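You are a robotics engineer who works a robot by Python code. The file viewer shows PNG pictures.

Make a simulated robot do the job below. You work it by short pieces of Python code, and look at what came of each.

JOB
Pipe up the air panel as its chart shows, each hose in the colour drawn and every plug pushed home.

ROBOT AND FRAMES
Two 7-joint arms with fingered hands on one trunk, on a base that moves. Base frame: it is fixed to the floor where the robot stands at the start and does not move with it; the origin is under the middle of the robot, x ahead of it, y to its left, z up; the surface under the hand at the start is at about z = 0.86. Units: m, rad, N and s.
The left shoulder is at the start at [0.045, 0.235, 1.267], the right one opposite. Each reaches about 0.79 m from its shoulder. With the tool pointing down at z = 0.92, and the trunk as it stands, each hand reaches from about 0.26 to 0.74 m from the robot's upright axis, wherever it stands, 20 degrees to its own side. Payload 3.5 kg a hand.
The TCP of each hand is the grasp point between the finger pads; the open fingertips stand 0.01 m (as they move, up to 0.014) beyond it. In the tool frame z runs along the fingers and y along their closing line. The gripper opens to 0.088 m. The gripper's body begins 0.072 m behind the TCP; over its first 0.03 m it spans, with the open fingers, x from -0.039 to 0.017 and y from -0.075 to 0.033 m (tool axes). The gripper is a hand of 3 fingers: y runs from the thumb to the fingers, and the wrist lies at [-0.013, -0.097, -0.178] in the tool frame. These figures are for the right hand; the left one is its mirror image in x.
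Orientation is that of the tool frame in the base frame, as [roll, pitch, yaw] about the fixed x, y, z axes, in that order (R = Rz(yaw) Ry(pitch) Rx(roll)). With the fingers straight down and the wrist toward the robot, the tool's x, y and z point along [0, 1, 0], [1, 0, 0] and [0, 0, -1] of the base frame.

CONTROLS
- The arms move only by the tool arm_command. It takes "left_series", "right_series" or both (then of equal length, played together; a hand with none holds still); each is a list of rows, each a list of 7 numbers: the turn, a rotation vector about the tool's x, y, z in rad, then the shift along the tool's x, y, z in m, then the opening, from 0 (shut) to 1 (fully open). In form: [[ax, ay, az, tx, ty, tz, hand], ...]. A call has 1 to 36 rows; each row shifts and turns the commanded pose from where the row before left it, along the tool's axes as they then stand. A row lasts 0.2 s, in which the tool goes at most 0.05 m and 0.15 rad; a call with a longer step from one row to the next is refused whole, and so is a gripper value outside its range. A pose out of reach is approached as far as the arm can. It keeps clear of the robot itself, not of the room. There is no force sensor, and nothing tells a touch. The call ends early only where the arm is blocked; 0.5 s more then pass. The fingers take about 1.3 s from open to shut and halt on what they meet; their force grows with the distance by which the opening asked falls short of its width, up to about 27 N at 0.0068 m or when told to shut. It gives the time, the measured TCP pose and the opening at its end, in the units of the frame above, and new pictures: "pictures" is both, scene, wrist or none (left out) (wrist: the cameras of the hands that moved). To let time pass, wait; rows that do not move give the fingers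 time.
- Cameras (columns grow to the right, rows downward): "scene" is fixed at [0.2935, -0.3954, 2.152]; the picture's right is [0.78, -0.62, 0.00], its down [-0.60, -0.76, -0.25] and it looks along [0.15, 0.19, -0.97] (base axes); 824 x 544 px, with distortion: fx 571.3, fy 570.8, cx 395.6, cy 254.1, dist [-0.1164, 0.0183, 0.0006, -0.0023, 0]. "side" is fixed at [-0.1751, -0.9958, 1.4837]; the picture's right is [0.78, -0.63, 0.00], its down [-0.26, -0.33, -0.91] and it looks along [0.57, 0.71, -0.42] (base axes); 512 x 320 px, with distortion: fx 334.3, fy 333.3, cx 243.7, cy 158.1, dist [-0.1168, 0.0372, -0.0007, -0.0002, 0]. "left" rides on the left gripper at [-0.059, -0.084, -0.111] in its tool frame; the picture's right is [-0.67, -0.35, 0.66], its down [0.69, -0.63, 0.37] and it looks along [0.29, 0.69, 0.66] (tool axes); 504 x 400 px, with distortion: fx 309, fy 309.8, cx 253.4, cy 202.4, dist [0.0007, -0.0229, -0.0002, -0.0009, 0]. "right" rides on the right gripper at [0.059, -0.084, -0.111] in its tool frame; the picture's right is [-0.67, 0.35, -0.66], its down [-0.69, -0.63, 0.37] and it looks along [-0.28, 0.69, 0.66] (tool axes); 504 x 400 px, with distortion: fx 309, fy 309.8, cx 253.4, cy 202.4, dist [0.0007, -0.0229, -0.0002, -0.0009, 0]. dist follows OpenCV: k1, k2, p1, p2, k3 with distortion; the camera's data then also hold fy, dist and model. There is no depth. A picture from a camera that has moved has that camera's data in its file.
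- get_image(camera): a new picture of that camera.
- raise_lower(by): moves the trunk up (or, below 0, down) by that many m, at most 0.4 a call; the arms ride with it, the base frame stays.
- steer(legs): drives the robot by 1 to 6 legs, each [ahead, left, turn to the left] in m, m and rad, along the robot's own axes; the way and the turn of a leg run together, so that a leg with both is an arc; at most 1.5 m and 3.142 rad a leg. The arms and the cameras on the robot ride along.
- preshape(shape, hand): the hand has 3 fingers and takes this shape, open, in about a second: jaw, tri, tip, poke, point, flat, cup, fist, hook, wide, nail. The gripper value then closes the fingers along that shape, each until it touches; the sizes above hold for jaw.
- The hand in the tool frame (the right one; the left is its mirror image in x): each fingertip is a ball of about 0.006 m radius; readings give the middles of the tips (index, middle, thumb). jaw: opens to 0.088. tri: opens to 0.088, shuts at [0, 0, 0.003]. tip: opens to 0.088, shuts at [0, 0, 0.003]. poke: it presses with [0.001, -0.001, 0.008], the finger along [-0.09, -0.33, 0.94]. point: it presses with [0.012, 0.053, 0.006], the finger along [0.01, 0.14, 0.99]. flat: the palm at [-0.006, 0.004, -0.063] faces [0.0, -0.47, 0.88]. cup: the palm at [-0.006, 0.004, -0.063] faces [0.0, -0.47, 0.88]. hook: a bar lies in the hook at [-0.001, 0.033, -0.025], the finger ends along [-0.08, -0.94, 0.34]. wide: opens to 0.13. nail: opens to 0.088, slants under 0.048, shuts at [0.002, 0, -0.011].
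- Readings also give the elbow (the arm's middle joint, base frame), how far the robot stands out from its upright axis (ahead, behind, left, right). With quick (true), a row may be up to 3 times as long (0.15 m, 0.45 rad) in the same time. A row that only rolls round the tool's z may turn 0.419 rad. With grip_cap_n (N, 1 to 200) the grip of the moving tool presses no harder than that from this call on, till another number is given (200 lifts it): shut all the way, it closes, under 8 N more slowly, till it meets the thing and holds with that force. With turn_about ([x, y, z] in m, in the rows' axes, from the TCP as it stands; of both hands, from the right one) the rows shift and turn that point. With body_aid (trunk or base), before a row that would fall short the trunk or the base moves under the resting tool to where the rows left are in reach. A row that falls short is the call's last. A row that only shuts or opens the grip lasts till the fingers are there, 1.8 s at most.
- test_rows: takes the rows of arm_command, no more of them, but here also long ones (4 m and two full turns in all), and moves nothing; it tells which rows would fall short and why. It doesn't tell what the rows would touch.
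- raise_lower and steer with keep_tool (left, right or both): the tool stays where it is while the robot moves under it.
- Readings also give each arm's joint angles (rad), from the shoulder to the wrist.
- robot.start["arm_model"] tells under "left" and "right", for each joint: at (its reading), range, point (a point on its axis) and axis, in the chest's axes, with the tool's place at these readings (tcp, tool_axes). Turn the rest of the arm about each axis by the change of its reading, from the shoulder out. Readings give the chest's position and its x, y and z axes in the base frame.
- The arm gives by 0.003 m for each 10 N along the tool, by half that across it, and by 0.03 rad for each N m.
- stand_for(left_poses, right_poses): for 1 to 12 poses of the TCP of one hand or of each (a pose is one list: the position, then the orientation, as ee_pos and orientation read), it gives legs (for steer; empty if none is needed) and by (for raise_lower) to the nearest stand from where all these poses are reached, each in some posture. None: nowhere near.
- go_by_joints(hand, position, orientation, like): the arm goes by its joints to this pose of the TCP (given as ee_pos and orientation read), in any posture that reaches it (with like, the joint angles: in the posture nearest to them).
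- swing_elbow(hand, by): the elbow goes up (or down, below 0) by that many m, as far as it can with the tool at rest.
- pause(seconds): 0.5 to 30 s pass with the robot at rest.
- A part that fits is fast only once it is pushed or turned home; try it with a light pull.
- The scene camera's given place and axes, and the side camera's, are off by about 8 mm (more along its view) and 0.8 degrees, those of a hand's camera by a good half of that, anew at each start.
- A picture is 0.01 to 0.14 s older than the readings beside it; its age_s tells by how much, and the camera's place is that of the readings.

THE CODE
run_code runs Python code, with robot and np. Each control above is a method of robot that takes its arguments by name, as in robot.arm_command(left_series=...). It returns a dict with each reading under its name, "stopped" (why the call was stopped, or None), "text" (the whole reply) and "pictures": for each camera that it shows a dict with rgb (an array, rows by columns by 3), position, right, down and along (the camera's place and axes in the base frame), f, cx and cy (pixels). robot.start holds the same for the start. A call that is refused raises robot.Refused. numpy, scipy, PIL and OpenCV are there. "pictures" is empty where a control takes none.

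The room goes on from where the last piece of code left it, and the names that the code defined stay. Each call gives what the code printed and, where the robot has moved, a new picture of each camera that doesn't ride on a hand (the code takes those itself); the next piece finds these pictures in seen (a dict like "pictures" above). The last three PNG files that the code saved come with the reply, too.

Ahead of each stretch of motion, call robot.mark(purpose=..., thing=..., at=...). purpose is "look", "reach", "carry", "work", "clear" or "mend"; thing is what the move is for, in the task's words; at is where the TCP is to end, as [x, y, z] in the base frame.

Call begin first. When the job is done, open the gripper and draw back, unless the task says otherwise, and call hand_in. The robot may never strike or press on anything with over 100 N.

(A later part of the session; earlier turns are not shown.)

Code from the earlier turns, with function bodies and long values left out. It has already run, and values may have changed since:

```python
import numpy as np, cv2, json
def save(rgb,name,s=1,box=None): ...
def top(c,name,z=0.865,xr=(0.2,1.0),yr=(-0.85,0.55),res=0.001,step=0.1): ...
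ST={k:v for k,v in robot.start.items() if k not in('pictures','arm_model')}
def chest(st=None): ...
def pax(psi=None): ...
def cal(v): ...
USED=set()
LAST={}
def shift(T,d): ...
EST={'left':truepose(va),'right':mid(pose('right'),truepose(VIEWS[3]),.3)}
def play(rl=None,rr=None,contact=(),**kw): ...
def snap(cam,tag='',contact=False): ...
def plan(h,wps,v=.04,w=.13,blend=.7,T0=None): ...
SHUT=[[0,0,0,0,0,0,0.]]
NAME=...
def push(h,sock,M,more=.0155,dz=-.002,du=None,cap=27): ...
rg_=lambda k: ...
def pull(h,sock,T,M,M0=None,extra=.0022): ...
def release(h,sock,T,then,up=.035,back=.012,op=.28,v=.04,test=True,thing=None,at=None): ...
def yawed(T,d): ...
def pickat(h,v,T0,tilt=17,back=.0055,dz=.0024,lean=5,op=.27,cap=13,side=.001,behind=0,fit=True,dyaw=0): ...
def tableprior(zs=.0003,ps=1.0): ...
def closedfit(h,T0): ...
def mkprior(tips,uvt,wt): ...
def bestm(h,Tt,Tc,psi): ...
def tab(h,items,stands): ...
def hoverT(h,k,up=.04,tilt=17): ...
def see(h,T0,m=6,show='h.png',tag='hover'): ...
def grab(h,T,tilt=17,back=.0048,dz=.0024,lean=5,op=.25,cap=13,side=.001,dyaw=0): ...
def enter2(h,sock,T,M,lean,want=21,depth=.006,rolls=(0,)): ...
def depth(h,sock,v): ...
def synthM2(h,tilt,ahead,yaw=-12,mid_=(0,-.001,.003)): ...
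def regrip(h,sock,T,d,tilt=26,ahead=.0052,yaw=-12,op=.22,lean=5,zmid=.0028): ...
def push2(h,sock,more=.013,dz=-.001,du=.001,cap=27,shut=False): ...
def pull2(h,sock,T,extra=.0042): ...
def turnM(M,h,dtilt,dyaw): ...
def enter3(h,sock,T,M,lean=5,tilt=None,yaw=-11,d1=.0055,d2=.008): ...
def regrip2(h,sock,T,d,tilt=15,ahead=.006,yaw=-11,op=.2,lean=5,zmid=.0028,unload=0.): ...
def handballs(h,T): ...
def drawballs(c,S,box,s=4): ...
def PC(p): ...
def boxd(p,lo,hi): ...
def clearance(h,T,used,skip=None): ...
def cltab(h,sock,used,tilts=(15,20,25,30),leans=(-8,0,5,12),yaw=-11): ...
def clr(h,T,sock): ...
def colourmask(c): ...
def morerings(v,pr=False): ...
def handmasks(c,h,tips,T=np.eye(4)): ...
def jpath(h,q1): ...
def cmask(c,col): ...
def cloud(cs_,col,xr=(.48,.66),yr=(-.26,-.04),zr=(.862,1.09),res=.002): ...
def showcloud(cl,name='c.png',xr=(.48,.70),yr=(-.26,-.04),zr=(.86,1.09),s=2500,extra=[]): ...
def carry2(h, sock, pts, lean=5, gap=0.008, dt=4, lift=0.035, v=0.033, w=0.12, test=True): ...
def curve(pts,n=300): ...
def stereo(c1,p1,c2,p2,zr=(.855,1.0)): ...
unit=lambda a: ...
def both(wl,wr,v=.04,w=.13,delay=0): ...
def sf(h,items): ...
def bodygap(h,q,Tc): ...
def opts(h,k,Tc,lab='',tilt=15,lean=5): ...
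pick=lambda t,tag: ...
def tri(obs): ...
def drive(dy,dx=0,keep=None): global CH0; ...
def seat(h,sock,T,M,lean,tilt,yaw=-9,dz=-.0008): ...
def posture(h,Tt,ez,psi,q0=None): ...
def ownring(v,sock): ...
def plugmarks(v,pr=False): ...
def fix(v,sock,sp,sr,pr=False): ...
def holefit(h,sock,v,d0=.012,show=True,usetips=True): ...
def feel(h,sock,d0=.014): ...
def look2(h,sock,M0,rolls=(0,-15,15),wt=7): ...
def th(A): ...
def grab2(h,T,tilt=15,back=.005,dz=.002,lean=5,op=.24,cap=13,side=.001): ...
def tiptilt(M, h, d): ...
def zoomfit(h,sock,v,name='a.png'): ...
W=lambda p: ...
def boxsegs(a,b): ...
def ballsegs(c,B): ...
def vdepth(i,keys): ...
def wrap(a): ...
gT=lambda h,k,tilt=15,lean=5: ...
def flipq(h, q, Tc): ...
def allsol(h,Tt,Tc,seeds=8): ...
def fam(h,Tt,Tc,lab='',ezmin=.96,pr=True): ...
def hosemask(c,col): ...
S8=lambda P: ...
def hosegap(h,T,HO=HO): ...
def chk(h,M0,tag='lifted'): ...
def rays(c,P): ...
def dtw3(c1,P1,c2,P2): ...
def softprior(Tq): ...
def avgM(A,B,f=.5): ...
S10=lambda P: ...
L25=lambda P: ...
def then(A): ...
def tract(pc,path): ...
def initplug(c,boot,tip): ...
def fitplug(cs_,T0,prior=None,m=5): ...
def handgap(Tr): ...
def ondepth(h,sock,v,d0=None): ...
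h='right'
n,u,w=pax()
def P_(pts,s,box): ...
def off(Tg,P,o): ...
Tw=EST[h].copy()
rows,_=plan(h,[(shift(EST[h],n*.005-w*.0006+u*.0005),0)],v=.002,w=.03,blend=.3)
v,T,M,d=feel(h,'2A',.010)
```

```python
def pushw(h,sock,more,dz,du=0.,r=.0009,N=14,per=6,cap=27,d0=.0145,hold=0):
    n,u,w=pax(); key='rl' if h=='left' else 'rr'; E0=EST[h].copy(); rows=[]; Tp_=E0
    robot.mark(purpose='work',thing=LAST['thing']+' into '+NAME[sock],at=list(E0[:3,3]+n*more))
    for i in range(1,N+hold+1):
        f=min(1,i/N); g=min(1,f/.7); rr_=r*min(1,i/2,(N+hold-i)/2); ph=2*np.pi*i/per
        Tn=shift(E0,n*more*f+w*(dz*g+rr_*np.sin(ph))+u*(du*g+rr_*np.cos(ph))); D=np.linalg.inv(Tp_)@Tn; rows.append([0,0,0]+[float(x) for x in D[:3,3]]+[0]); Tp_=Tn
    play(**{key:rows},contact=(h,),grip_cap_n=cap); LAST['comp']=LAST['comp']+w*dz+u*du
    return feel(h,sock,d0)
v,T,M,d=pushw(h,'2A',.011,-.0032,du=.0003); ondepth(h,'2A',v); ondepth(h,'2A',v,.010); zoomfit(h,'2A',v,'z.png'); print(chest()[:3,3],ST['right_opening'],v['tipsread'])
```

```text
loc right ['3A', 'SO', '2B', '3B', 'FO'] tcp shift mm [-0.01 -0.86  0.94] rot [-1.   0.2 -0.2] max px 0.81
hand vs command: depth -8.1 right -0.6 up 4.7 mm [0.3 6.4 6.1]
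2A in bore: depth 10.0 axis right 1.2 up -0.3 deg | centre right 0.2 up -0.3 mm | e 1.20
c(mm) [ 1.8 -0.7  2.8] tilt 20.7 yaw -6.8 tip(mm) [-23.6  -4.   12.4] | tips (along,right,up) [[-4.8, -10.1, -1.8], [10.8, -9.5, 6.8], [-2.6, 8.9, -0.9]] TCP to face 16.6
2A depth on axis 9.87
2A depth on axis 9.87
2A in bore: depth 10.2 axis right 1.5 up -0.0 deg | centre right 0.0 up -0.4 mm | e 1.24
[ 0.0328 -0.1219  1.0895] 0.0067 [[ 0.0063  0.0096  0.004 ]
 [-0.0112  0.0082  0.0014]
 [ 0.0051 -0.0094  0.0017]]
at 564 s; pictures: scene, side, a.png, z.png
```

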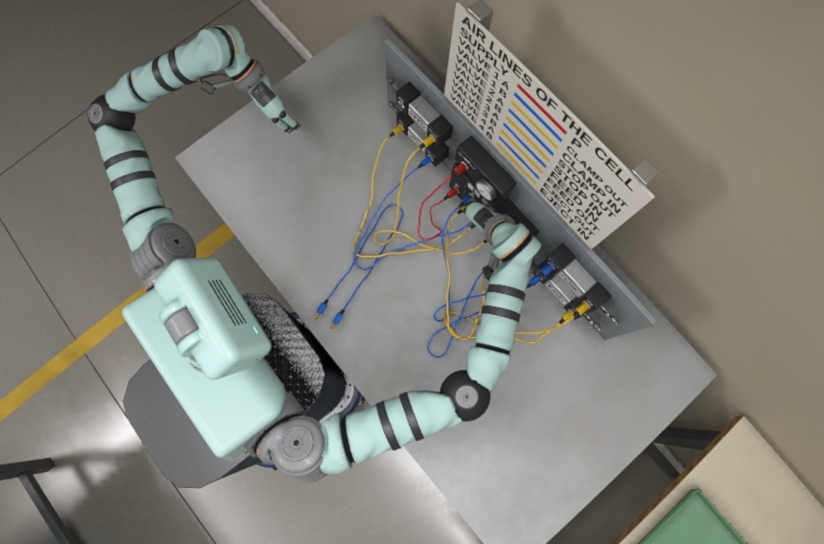

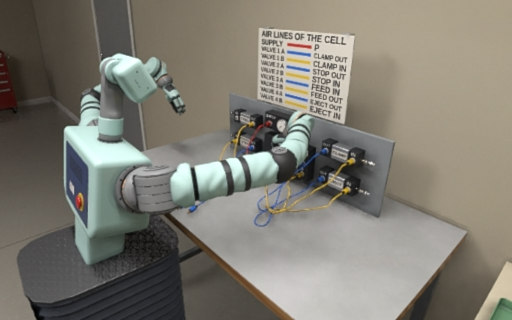

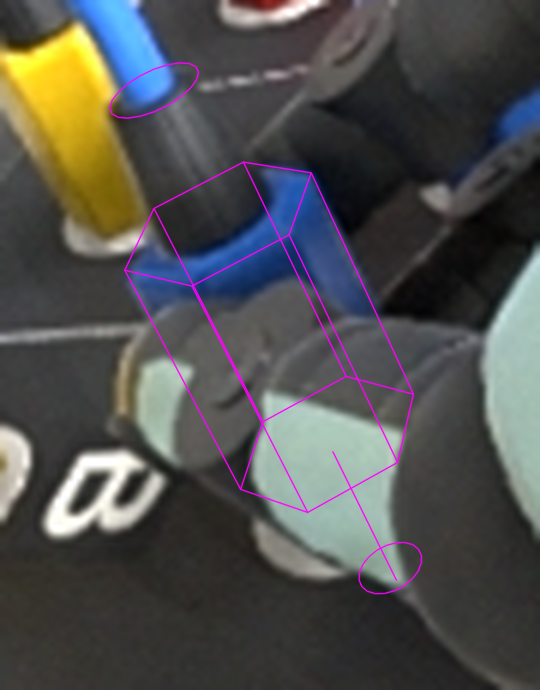

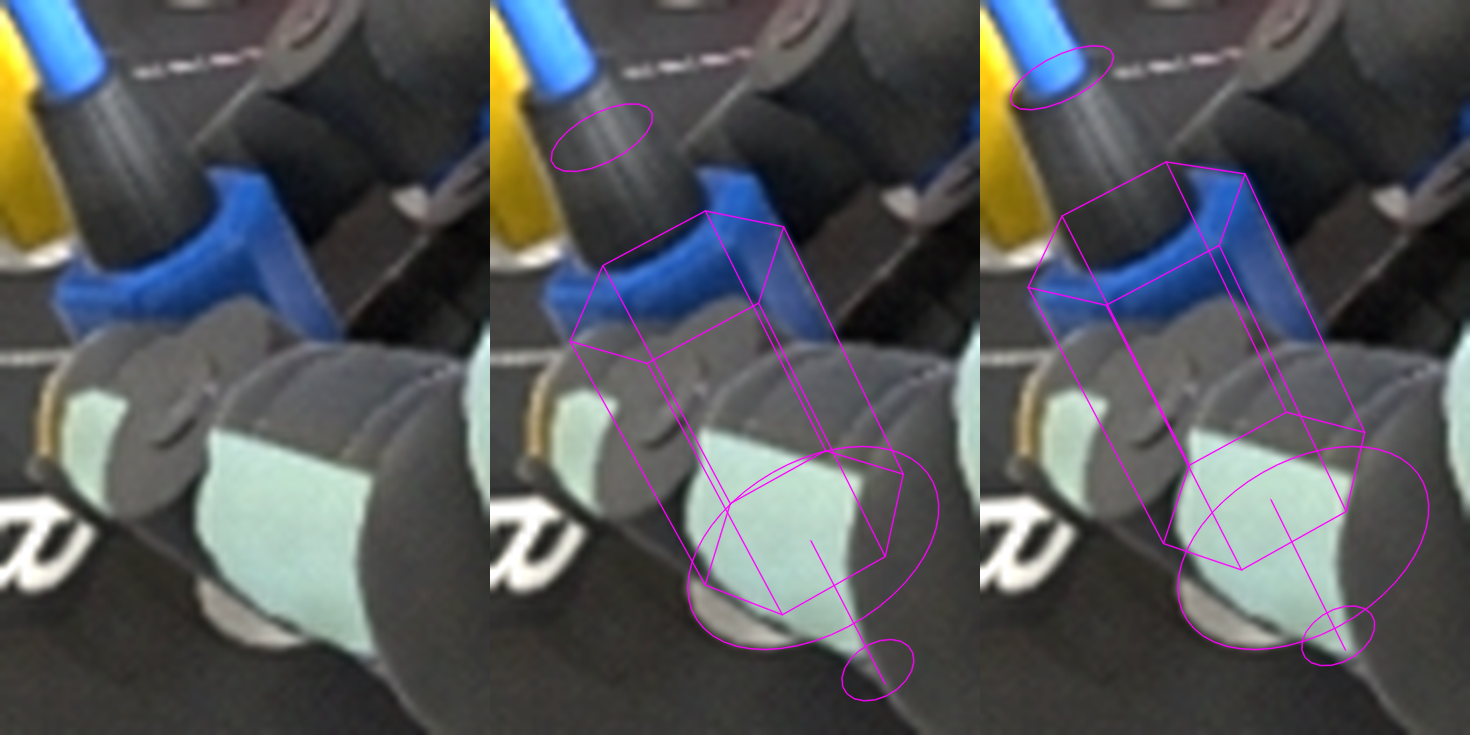

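```python
v,T,M,d=regrip2(h,'2A',T,.0100,tilt=21,ahead=.0066,yaw=-7,op=.25,lean=5,zmid=.0026,unload=.001); ondepth(h,'2A',v,.010); zoomfit(h,'2A',v,'z.png'); print(v['tipsread'])
```

```text
loc right ['2B', '3B'] tcp shift mm [-0.89  0.22 -0.46] rot [ 0.6  1.  -0.1] max px 0.50
hand vs command: depth -0.9 right 0.2 up 0.0 mm [ 5.5  2.9 -2.3]
2A in bore: depth 11.3 axis right 1.5 up 0.1 deg | centre right -0.4 up -0.8 mm | e 0.96
c(mm) [-7.9 -1.5  6.6] tilt 20.6 yaw -8.4 tip(mm) [-33.2  -5.5  16.1] | tips (along,right,up) [[-14.8, -16.8, -0.3], [-2.4, -17.3, 5.5], [-6.5, 16.5, -0.6]] TCP to face 25.9
wanted c(mm) [-6.1 -1.8  4.9] tilt 21.0 yaw -7.0 tip(mm) [-31.4  -5.1  14.7]
2A depth on axis 10.50
2A in bore: depth 10.9 axis right 1.3 up 0.3 deg | centre right -0.0 up -0.4 mm | e 0.96
[[ 0.0046  0.0168  0.0038]
 [-0.009   0.0164  0.0029]
 [-0.0004 -0.0171  0.0027]]
at 567 s; pictures: scene, side, a.png, z.png
```

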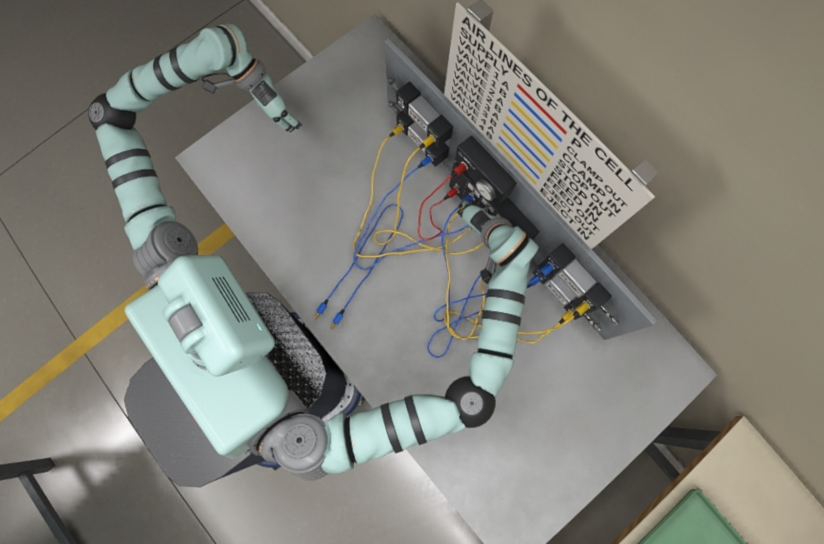

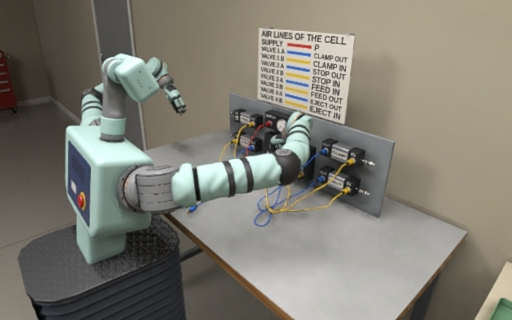

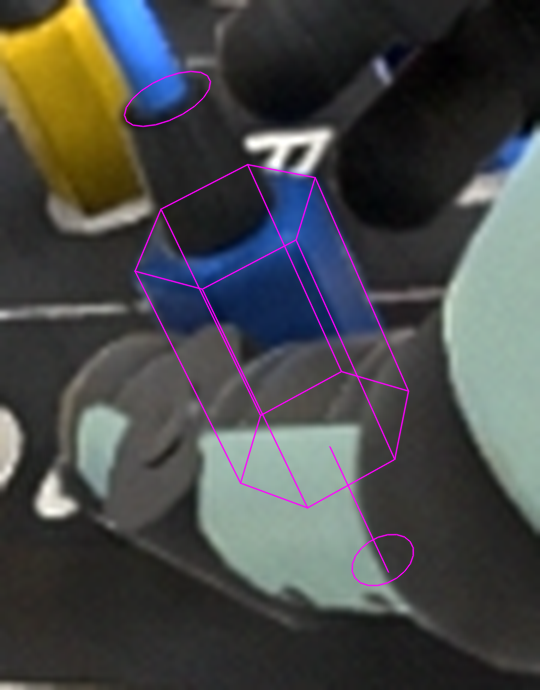

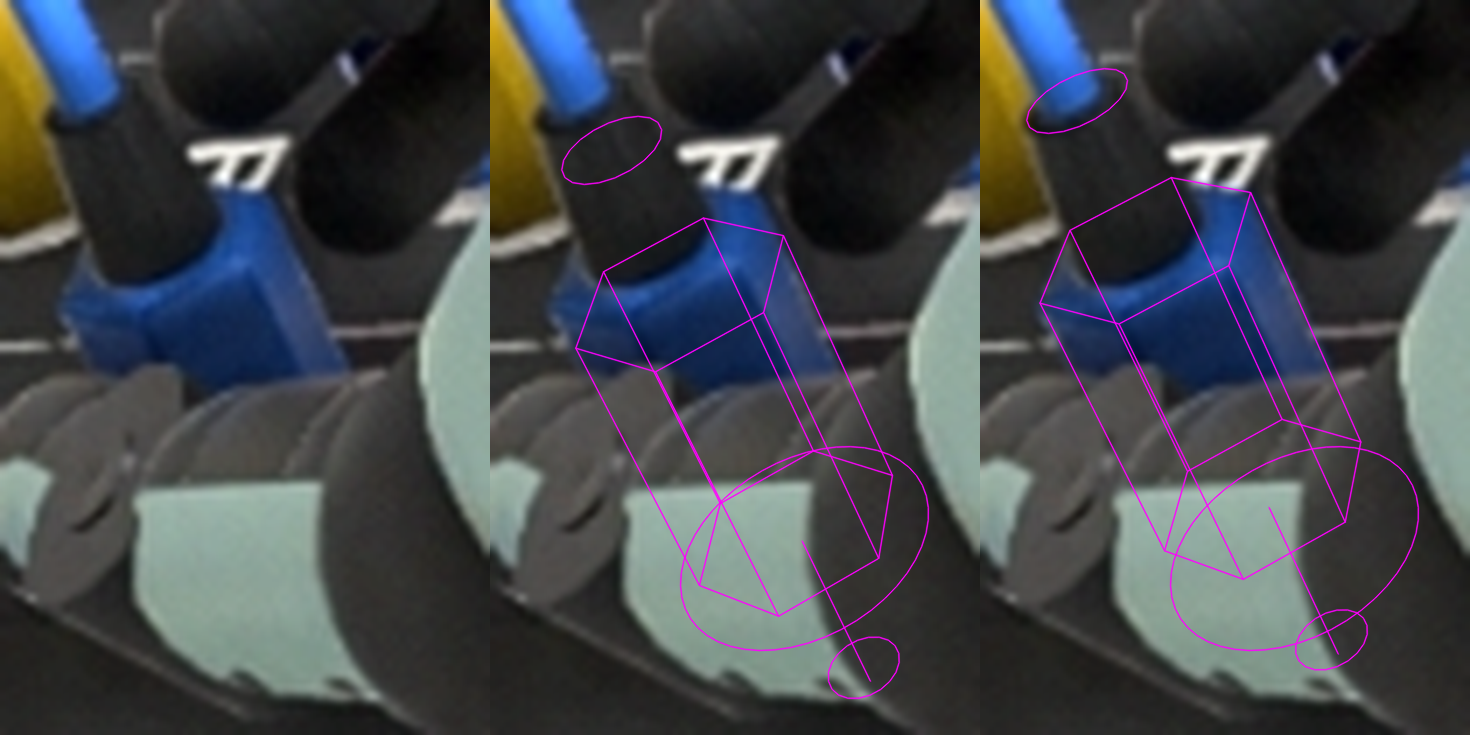

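```python
EST[h]=T
v,T,M,d=push2(h,'2A',more=.013,dz=-.004,du=.0013,shut=True); ondepth(h,'2A',v); ondepth(h,'2A',v,.011); zoomfit(h,'2A',v,'z.png'); print(chest()[:3,3],ST['right_opening'],v['tipsread'])
```

```text
loc right ['3A', '2B', '3B', 'FO'] tcp shift mm [-0.27  0.76  0.82] rot [-0.2  0.4  0.4] max px 0.73
hand vs command: depth -9.1 right -0.4 up 5.2 mm [-0.6  8.   6.6]
2A in bore: depth 11.7 axis right -0.4 up -0.6 deg | centre right 0.4 up 0.0 mm | e 1.21
c(mm) [-4.6 -1.2  5.6] tilt 21.0 yaw -6.8 tip(mm) [-30.   -4.4  15.3] | tips (along,right,up) [[-12.0, -8.5, -2.0], [2.0, -9.0, 4.2], [-5.0, 9.3, 0.3]] TCP to face 22.1
2A depth on axis 11.96
2A depth on axis 11.98
2A in bore: depth 11.6 axis right -0.6 up -0.7 deg | centre right 0.5 up 0.1 mm | e 1.21
[ 0.0309 -0.1216  1.0908] 0.0034 [[ 0.0065  0.0085  0.0044]
 [-0.0087  0.0078  0.0036]
 [ 0.0007 -0.0097  0.0024]]
at 570 s; pictures: scene, side, a.png, z.png
```

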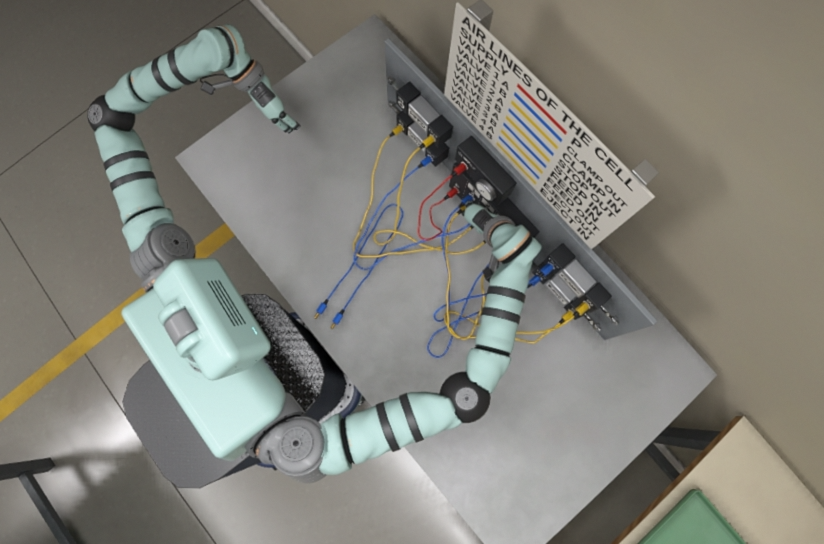

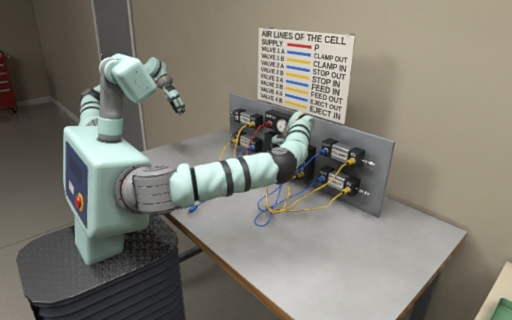

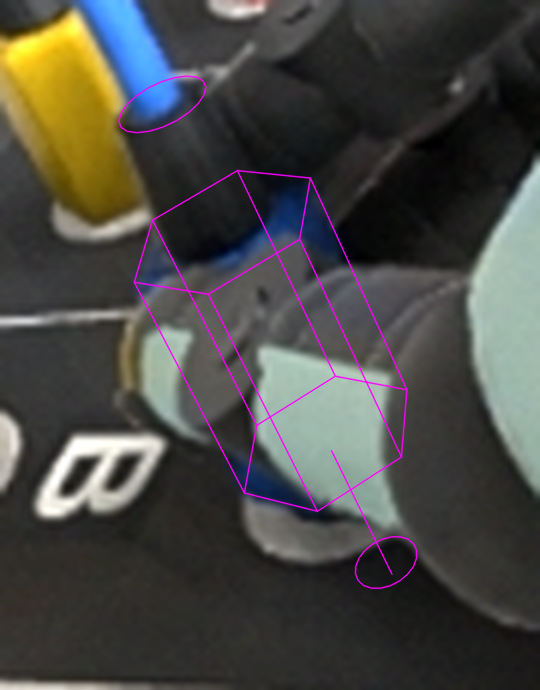

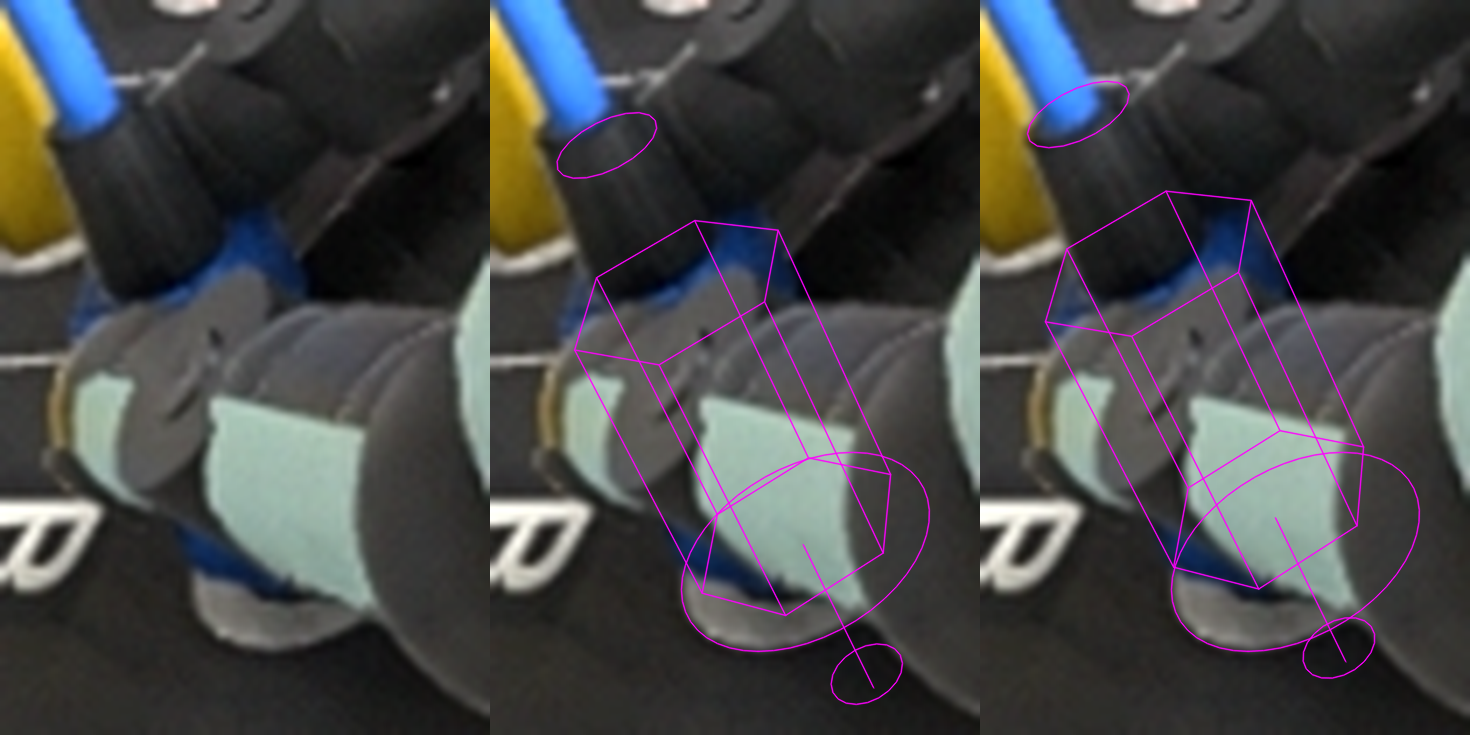

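```python
v,T,M,d=pushw(h,'2A',.0035,-.001,du=.0002,r=.0005,N=6,hold=2); ondepth(h,'2A',v); ondepth(h,'2A',v,.012); zoomfit(h,'2A',v,'z.png'); print(chest()[:3,3],ST['right_opening'],v['tipsread'])
```

```text
loc right ['3A', '2B', '3B', 'FO'] tcp shift mm [-0.59  0.49  0.44] rot [-0.4  0.6  0.5] max px 0.74
hand vs command: depth -10.5 right -0.7 up 5.9 mm [-0.8  8.3  7.5]
2A in bore: depth 13.3 axis right 0.4 up -0.4 deg | centre right 0.3 up -0.1 mm | e 1.18
c(mm) [-4.2 -1.1  5.4] tilt 20.7 yaw -7.7 tip(mm) [-29.5  -4.8  14.9] | tips (along,right,up) [[-11.9, -9.2, -2.2], [2.5, -9.0, 4.1], [-5.7, 8.9, 0.3]] TCP to face 19.9
2A depth on axis 13.39
2A depth on axis 13.39
2A in bore: depth 13.2 axis right 0.3 up -0.5 deg | centre right 0.4 up -0.1 mm | e 1.17
[ 0.0321 -0.1213  1.0898] 0.0035 [[ 0.0069  0.0093  0.0045]
 [-0.0087  0.0078  0.0036]
 [ 0.0018 -0.0092  0.002 ]]
at 572 s; pictures: scene, side, a.png, z.png
```

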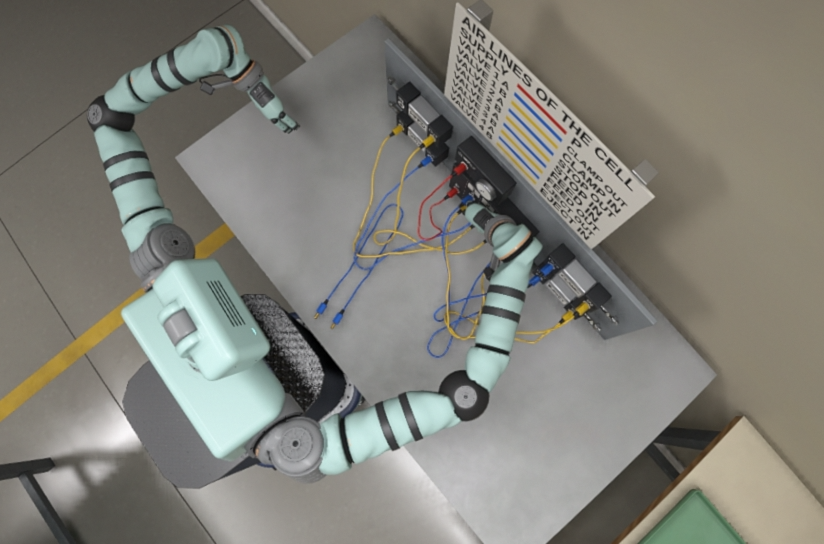

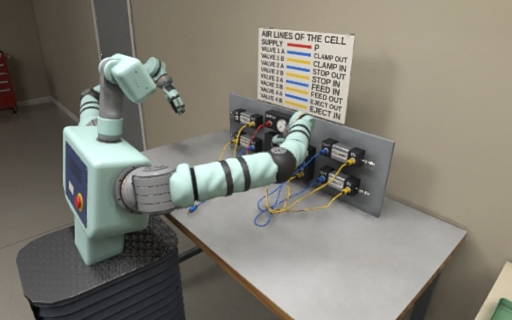

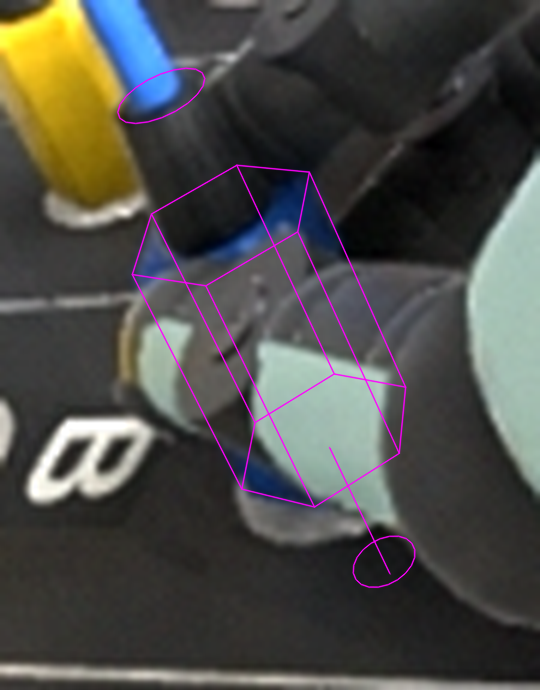

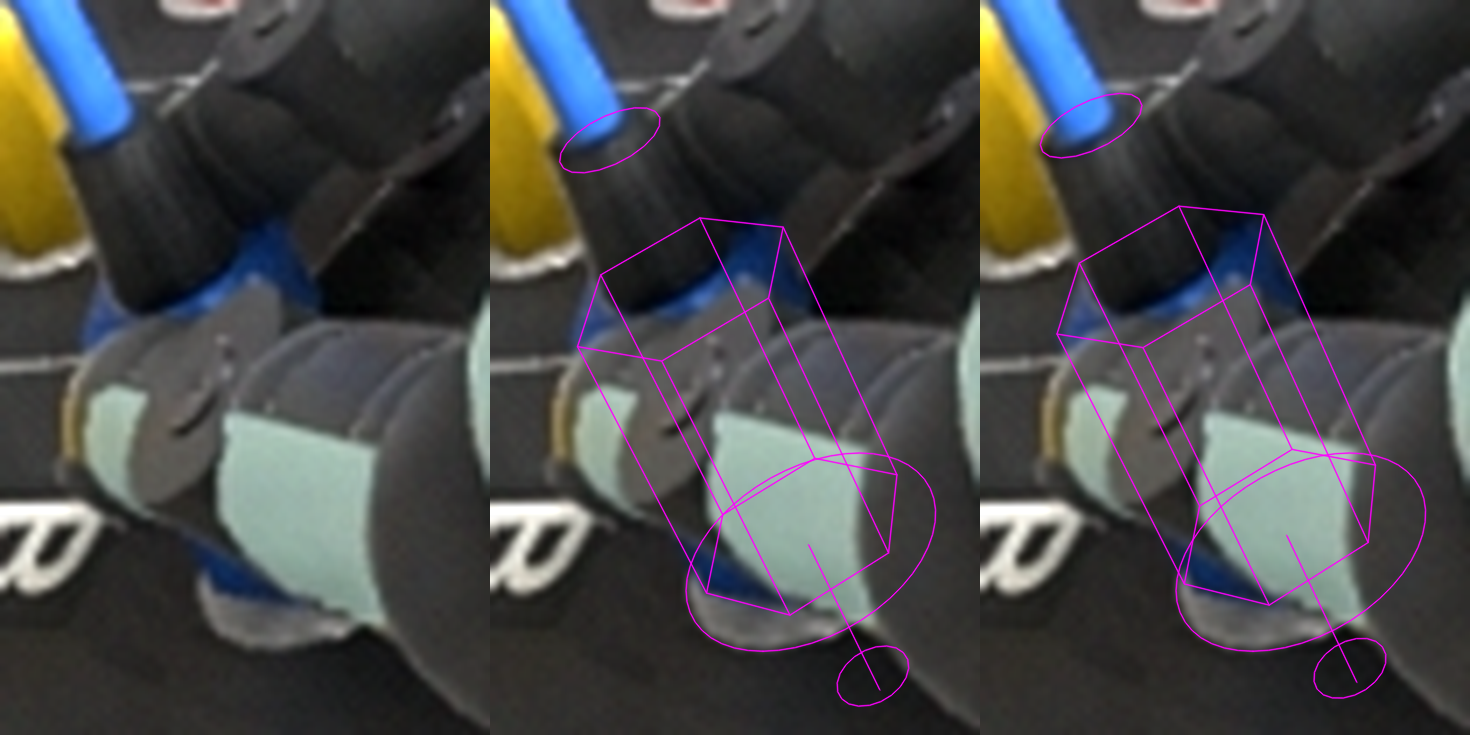

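```python
v,T,M,d=pushw(h,'2A',.0027,-.0007,du=.0002,r=.0004,N=5,hold=2); ondepth(h,'2A',v); zoomfit(h,'2A',v,'z.png'); print(chest()[:3,3],ST['right_opening'],v['tipsread'])
```

```text
loc right ['3A', '2B', '3B', 'FO'] tcp shift mm [-0.66  0.32  0.12] rot [-0.3  1.2  0.2] max px 0.70
hand vs command: depth -12.4 right -0.7 up 6.9 mm [ 0.4  9.5 10.9]
2A in bore: depth 13.9 axis right 1.3 up 0.3 deg | centre right -0.1 up -0.1 mm | e 1.19
c(mm) [-4.  -0.5  5.6] tilt 19.8 yaw -8.7 tip(mm) [-29.4  -4.7  14.8] | tips (along,right,up) [[-12.7, -8.0, -2.4], [3.1, -8.5, 4.7], [-5.8, 8.5, 0.5]] TCP to face 19.1
2A depth on axis 13.65
2A in bore: depth 13.7 axis right 0.9 up -0.1 deg | centre right 0.0 up -0.0 mm | e 1.19
[ 0.0301 -0.1213  1.0906] 0.0037 [[ 0.008   0.0088  0.0045]
 [-0.0093  0.0079  0.0034]
 [ 0.002  -0.0081  0.002 ]]
at 573 s; pictures: scene, side, a.png, z.png
```

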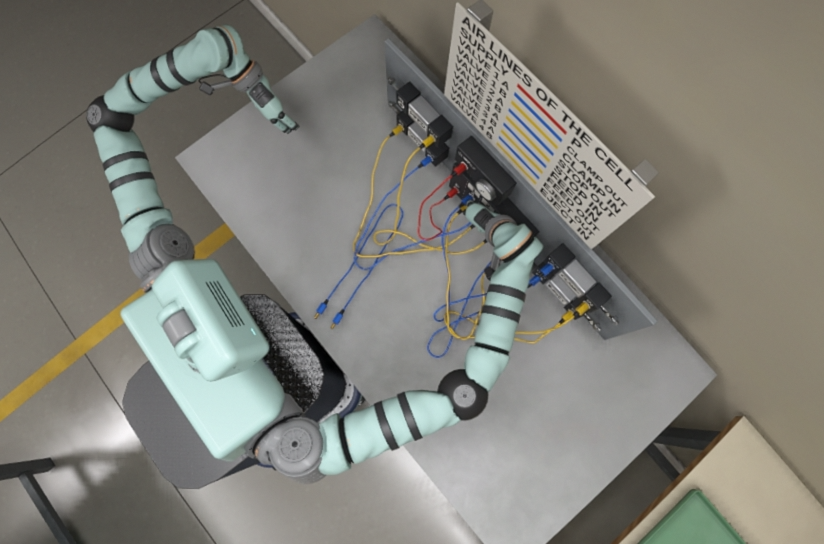

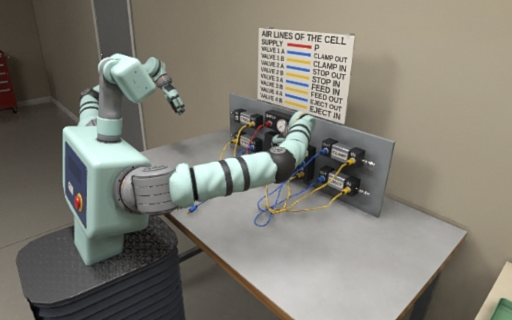

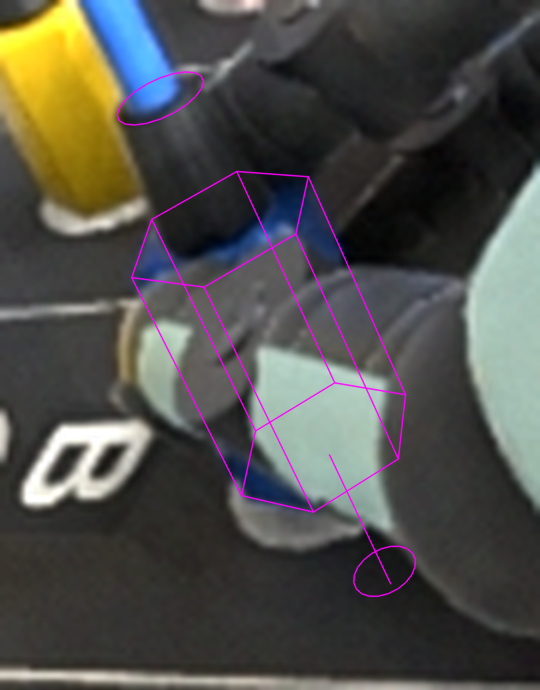

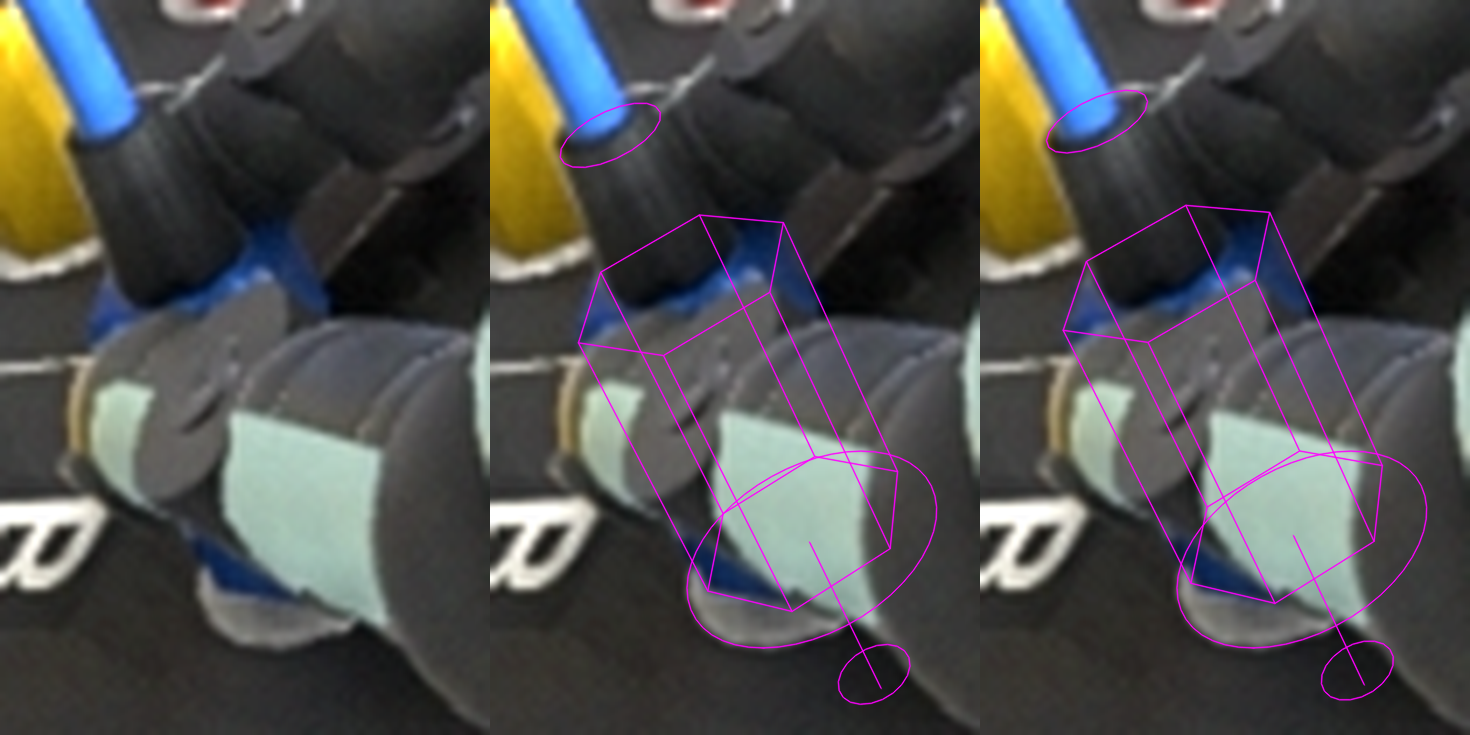

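```python
v,T,M,d=pushw(h,'2A',.0032,-.0014,du=.0003,r=.0005,N=6,hold=3); ondepth(h,'2A',v); zoomfit(h,'2A',v,'z.png'); print(chest()[:3,3],ST['right_opening'],v['tipsread'])
```

```text
loc right ['3A', '2B', '3B', 'FO'] tcp shift mm [-0.62  0.19  0.85] rot [0.1 0.7 0.6] max px 0.81
hand vs command: depth -15.0 right -0.8 up 8.4 mm [ 0.8 11.1 12.7]
2A in bore: depth 13.3 axis right 0.9 up -0.9 deg | centre right 0.3 up 0.2 mm | e 1.24
c(mm) [-3.  -0.5  5. ] tilt 20.9 yaw -8.5 tip(mm) [-28.2  -4.6  14.6] | tips (along,right,up) [[-11.7, -9.6, -2.6], [4.3, -8.7, 4.5], [-5.2, 8.4, -0.3]] TCP to face 18.5
2A depth on axis 13.49
2A in bore: depth 13.6 axis right 1.3 up -0.5 deg | centre right 0.0 up 0.1 mm | e 1.24
[ 0.0286 -0.1216  1.0907] 0.0038 [[ 0.008   0.0102  0.0047]
 [-0.0093  0.0079  0.0034]
 [ 0.0027 -0.0082  0.0023]]
at 575 s; pictures: scene, side, a.png, z.png
```

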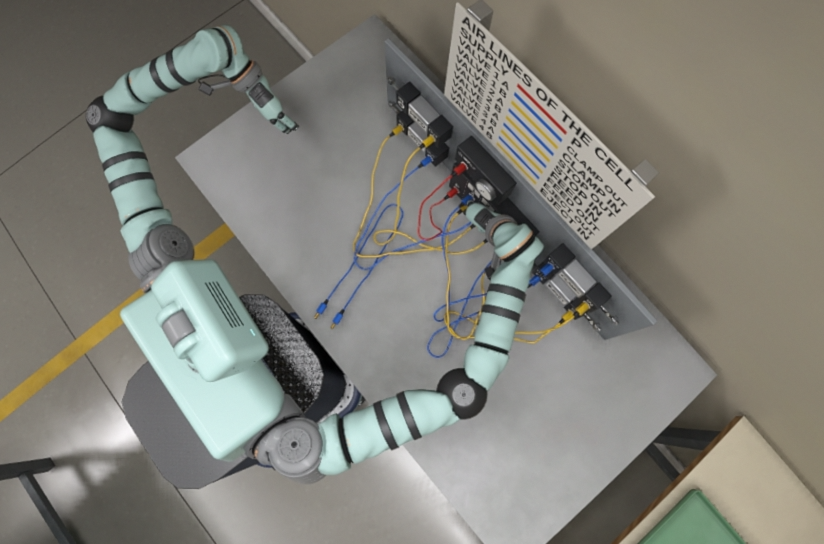

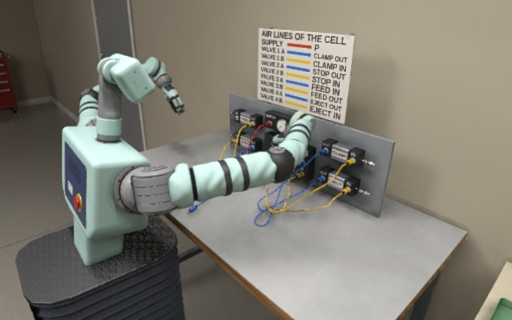

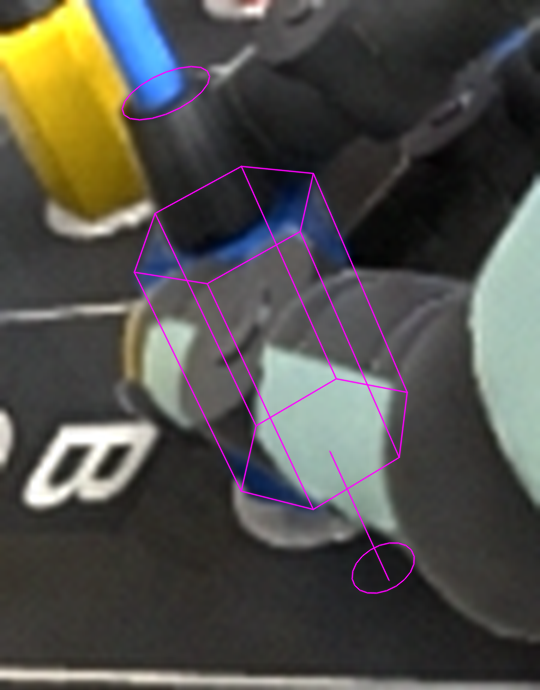

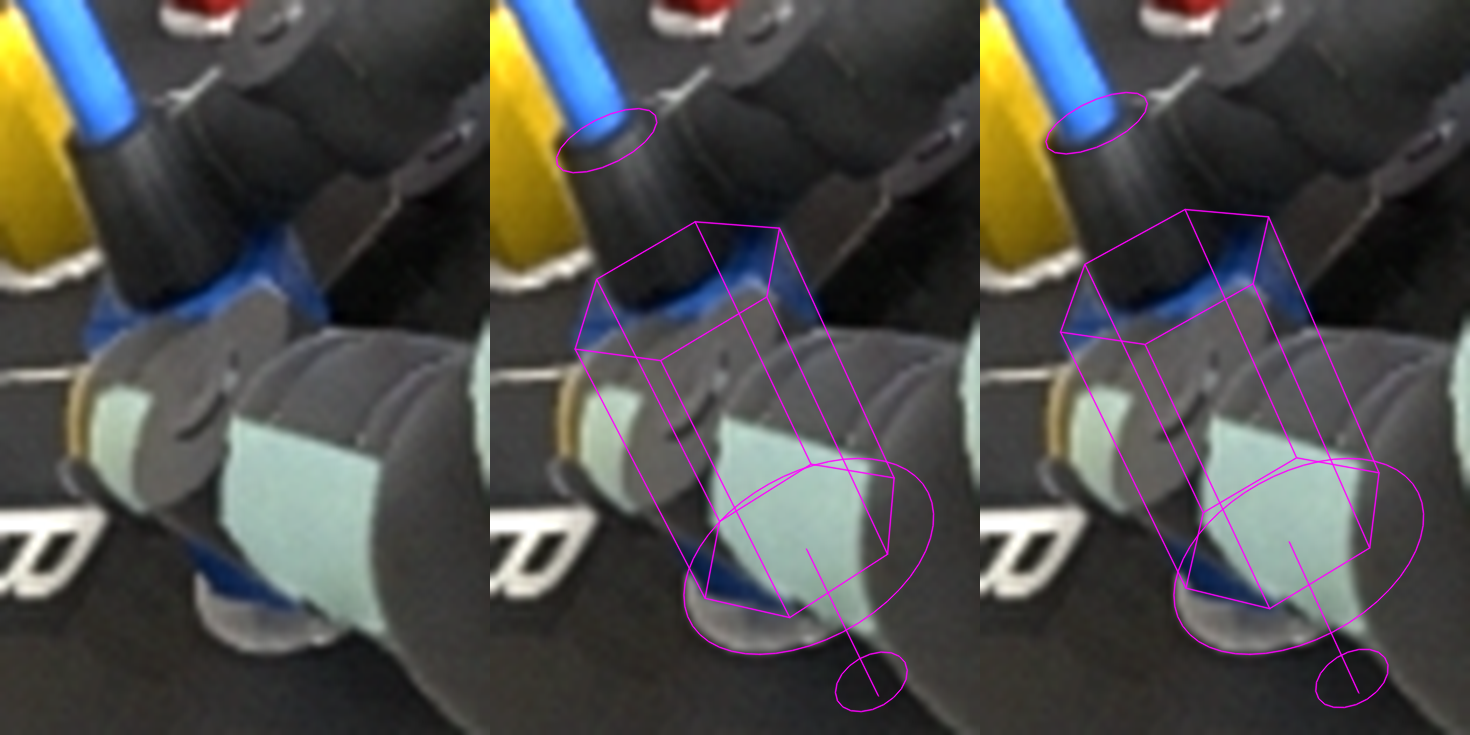

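```python
def pull3(h,sock,T,extra=.0055,cap=27):
    n,u,w=pax(); robot.mark(purpose='work',thing='light pull on '+LAST['thing']+' in '+NAME[sock],at=list(T[:3,3]-n*.003))
    Tn=EST[h].copy(); Tn[:3,3]=T[:3,3]-n*extra+w*.001
    rows,_=plan(h,[(Tn,0)],v=.005,w=.03,blend=.3); play(**{'rl' if h=='left' else 'rr':rows},contact=(h,),grip_cap_n=cap); return feel(h,sock)
v,T,M,d=pull3(h,'2A',T,.0075); ondepth(h,'2A',v); zoomfit(h,'2A',v,'z.png'); print(chest()[:3,3],ST['right_opening'],v['tipsread']); save(v['rgb'],'w.png')
```

```text
loc right ['3A', '2B', '3B', 'FO'] tcp shift mm [0.08 0.16 0.94] rot [-0.2  0.2 -0.2] max px 0.73
hand vs command: depth 3.6 right 0.9 up -0.2 mm [-2.6 -1.3 -1.4]
2A in bore: depth 12.7 axis right -2.4 up -2.9 deg | centre right 0.8 up 1.0 mm | e 1.08
c(mm) [-6.1 -0.5  6.3] tilt 24.0 yaw -4.7 tip(mm) [-30.9  -2.7  17.4] | tips (along,right,up) [[-14.3, -7.9, -1.8], [1.0, -8.2, 4.6], [-6.4, 8.1, 0.9]] TCP to face 22.4
2A depth on axis 14.49
2A in bore: depth 12.6 axis right -2.5 up -3.0 deg | centre right 0.9 up 1.1 mm | e 1.08
[ 0.0398 -0.1216  1.0895] 0.0034 [[ 0.0073  0.0089  0.0039]
 [-0.0093  0.0079  0.0034]
 [ 0.0002 -0.0077  0.0021]]
at 577 s; pictures: scene, side, a.png, z.png, w.png
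```

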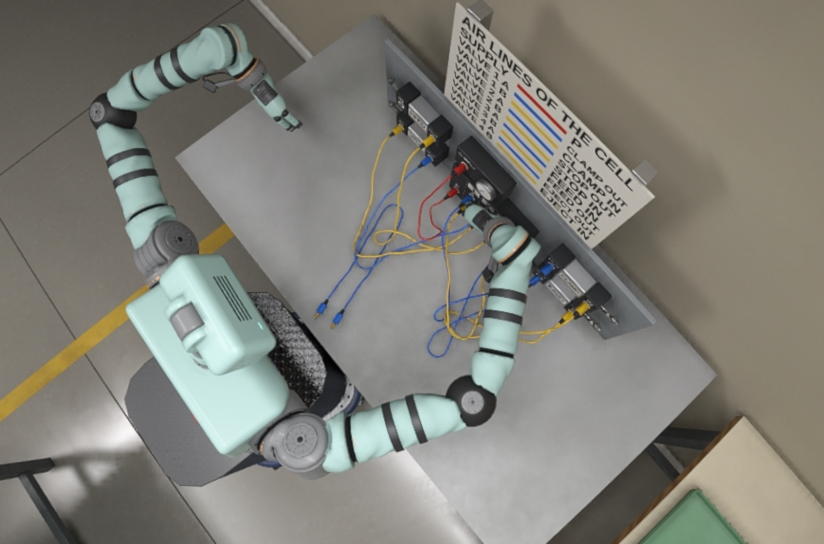

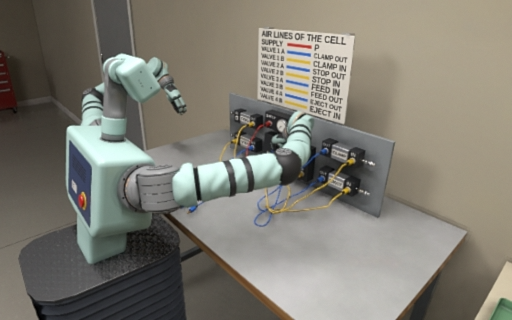

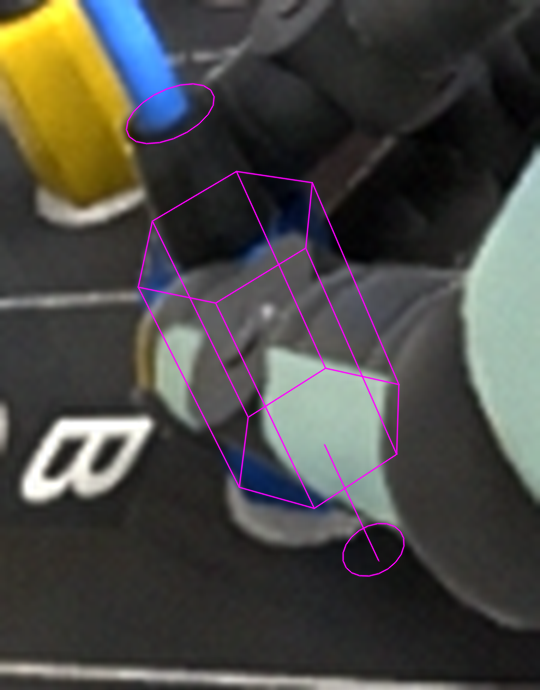

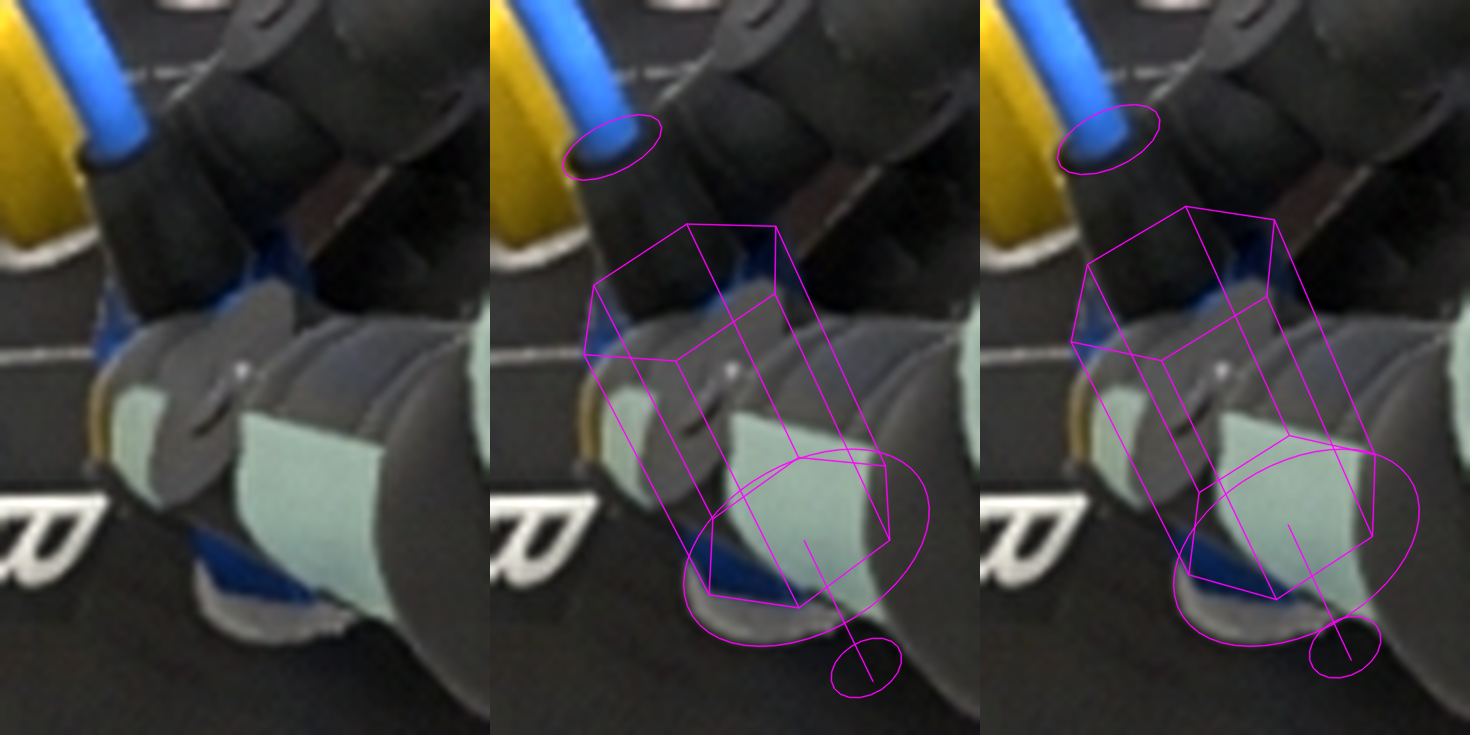

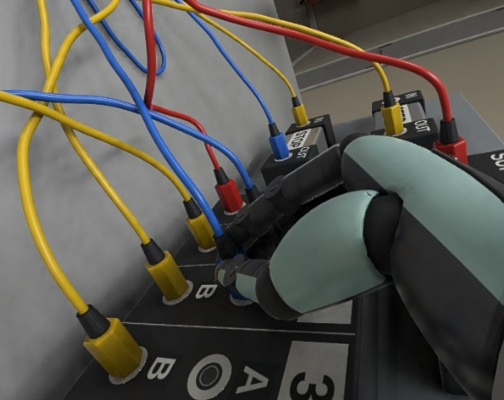

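```python
release(h,'2A',T,None,up=.04,back=.03,op=.26,v=.03); USED.add('2A')
v=snap(h,'2A',True); v['tipsread']=v['tips']; T=fix(v,'2A',.0015,.004); EST[h]=T
for s_ in('2A','1A','2B','3B'): ondepth(h,s_,v)
zoomfit(h,'2A',v,'z.png'); save(v['rgb'],'w.png')
cs=cal(snap('scene')); top(cs,'t.png',z=.868,xr=(.2,.75),yr=(-.35,.2),res=.0005,step=.05)
```

```text
right at [ 0.6234 -0.1942  1.015 ] err mm [-2.97  0.84  1.38] mrad [-3.4 -1.9  1. ] open 0.0214 
  q [1.723, 0.949, -1.196, 1.356, -1.353, 1.162, 1.676] elbow [0.361, -0.4963, 1.1393] chest [0.0376, -0.1204, 1.0903]
loc right ['2A', '2B', '3B'] tcp shift mm [-0.44  0.3   0.15] rot [ 0.6  0.5 -0.1] max px 0.43
2A depth on axis 14.26
1A depth on axis 13.65
2B depth on axis 14.08
3B depth on axis 14.73
2A in bore: depth 14.4 axis right -0.1 up 0.5 deg | centre right 0.1 up -0.2 mm | e 0.93
at 579 s; pictures: scene, side, z.png, w.png, t.png
```

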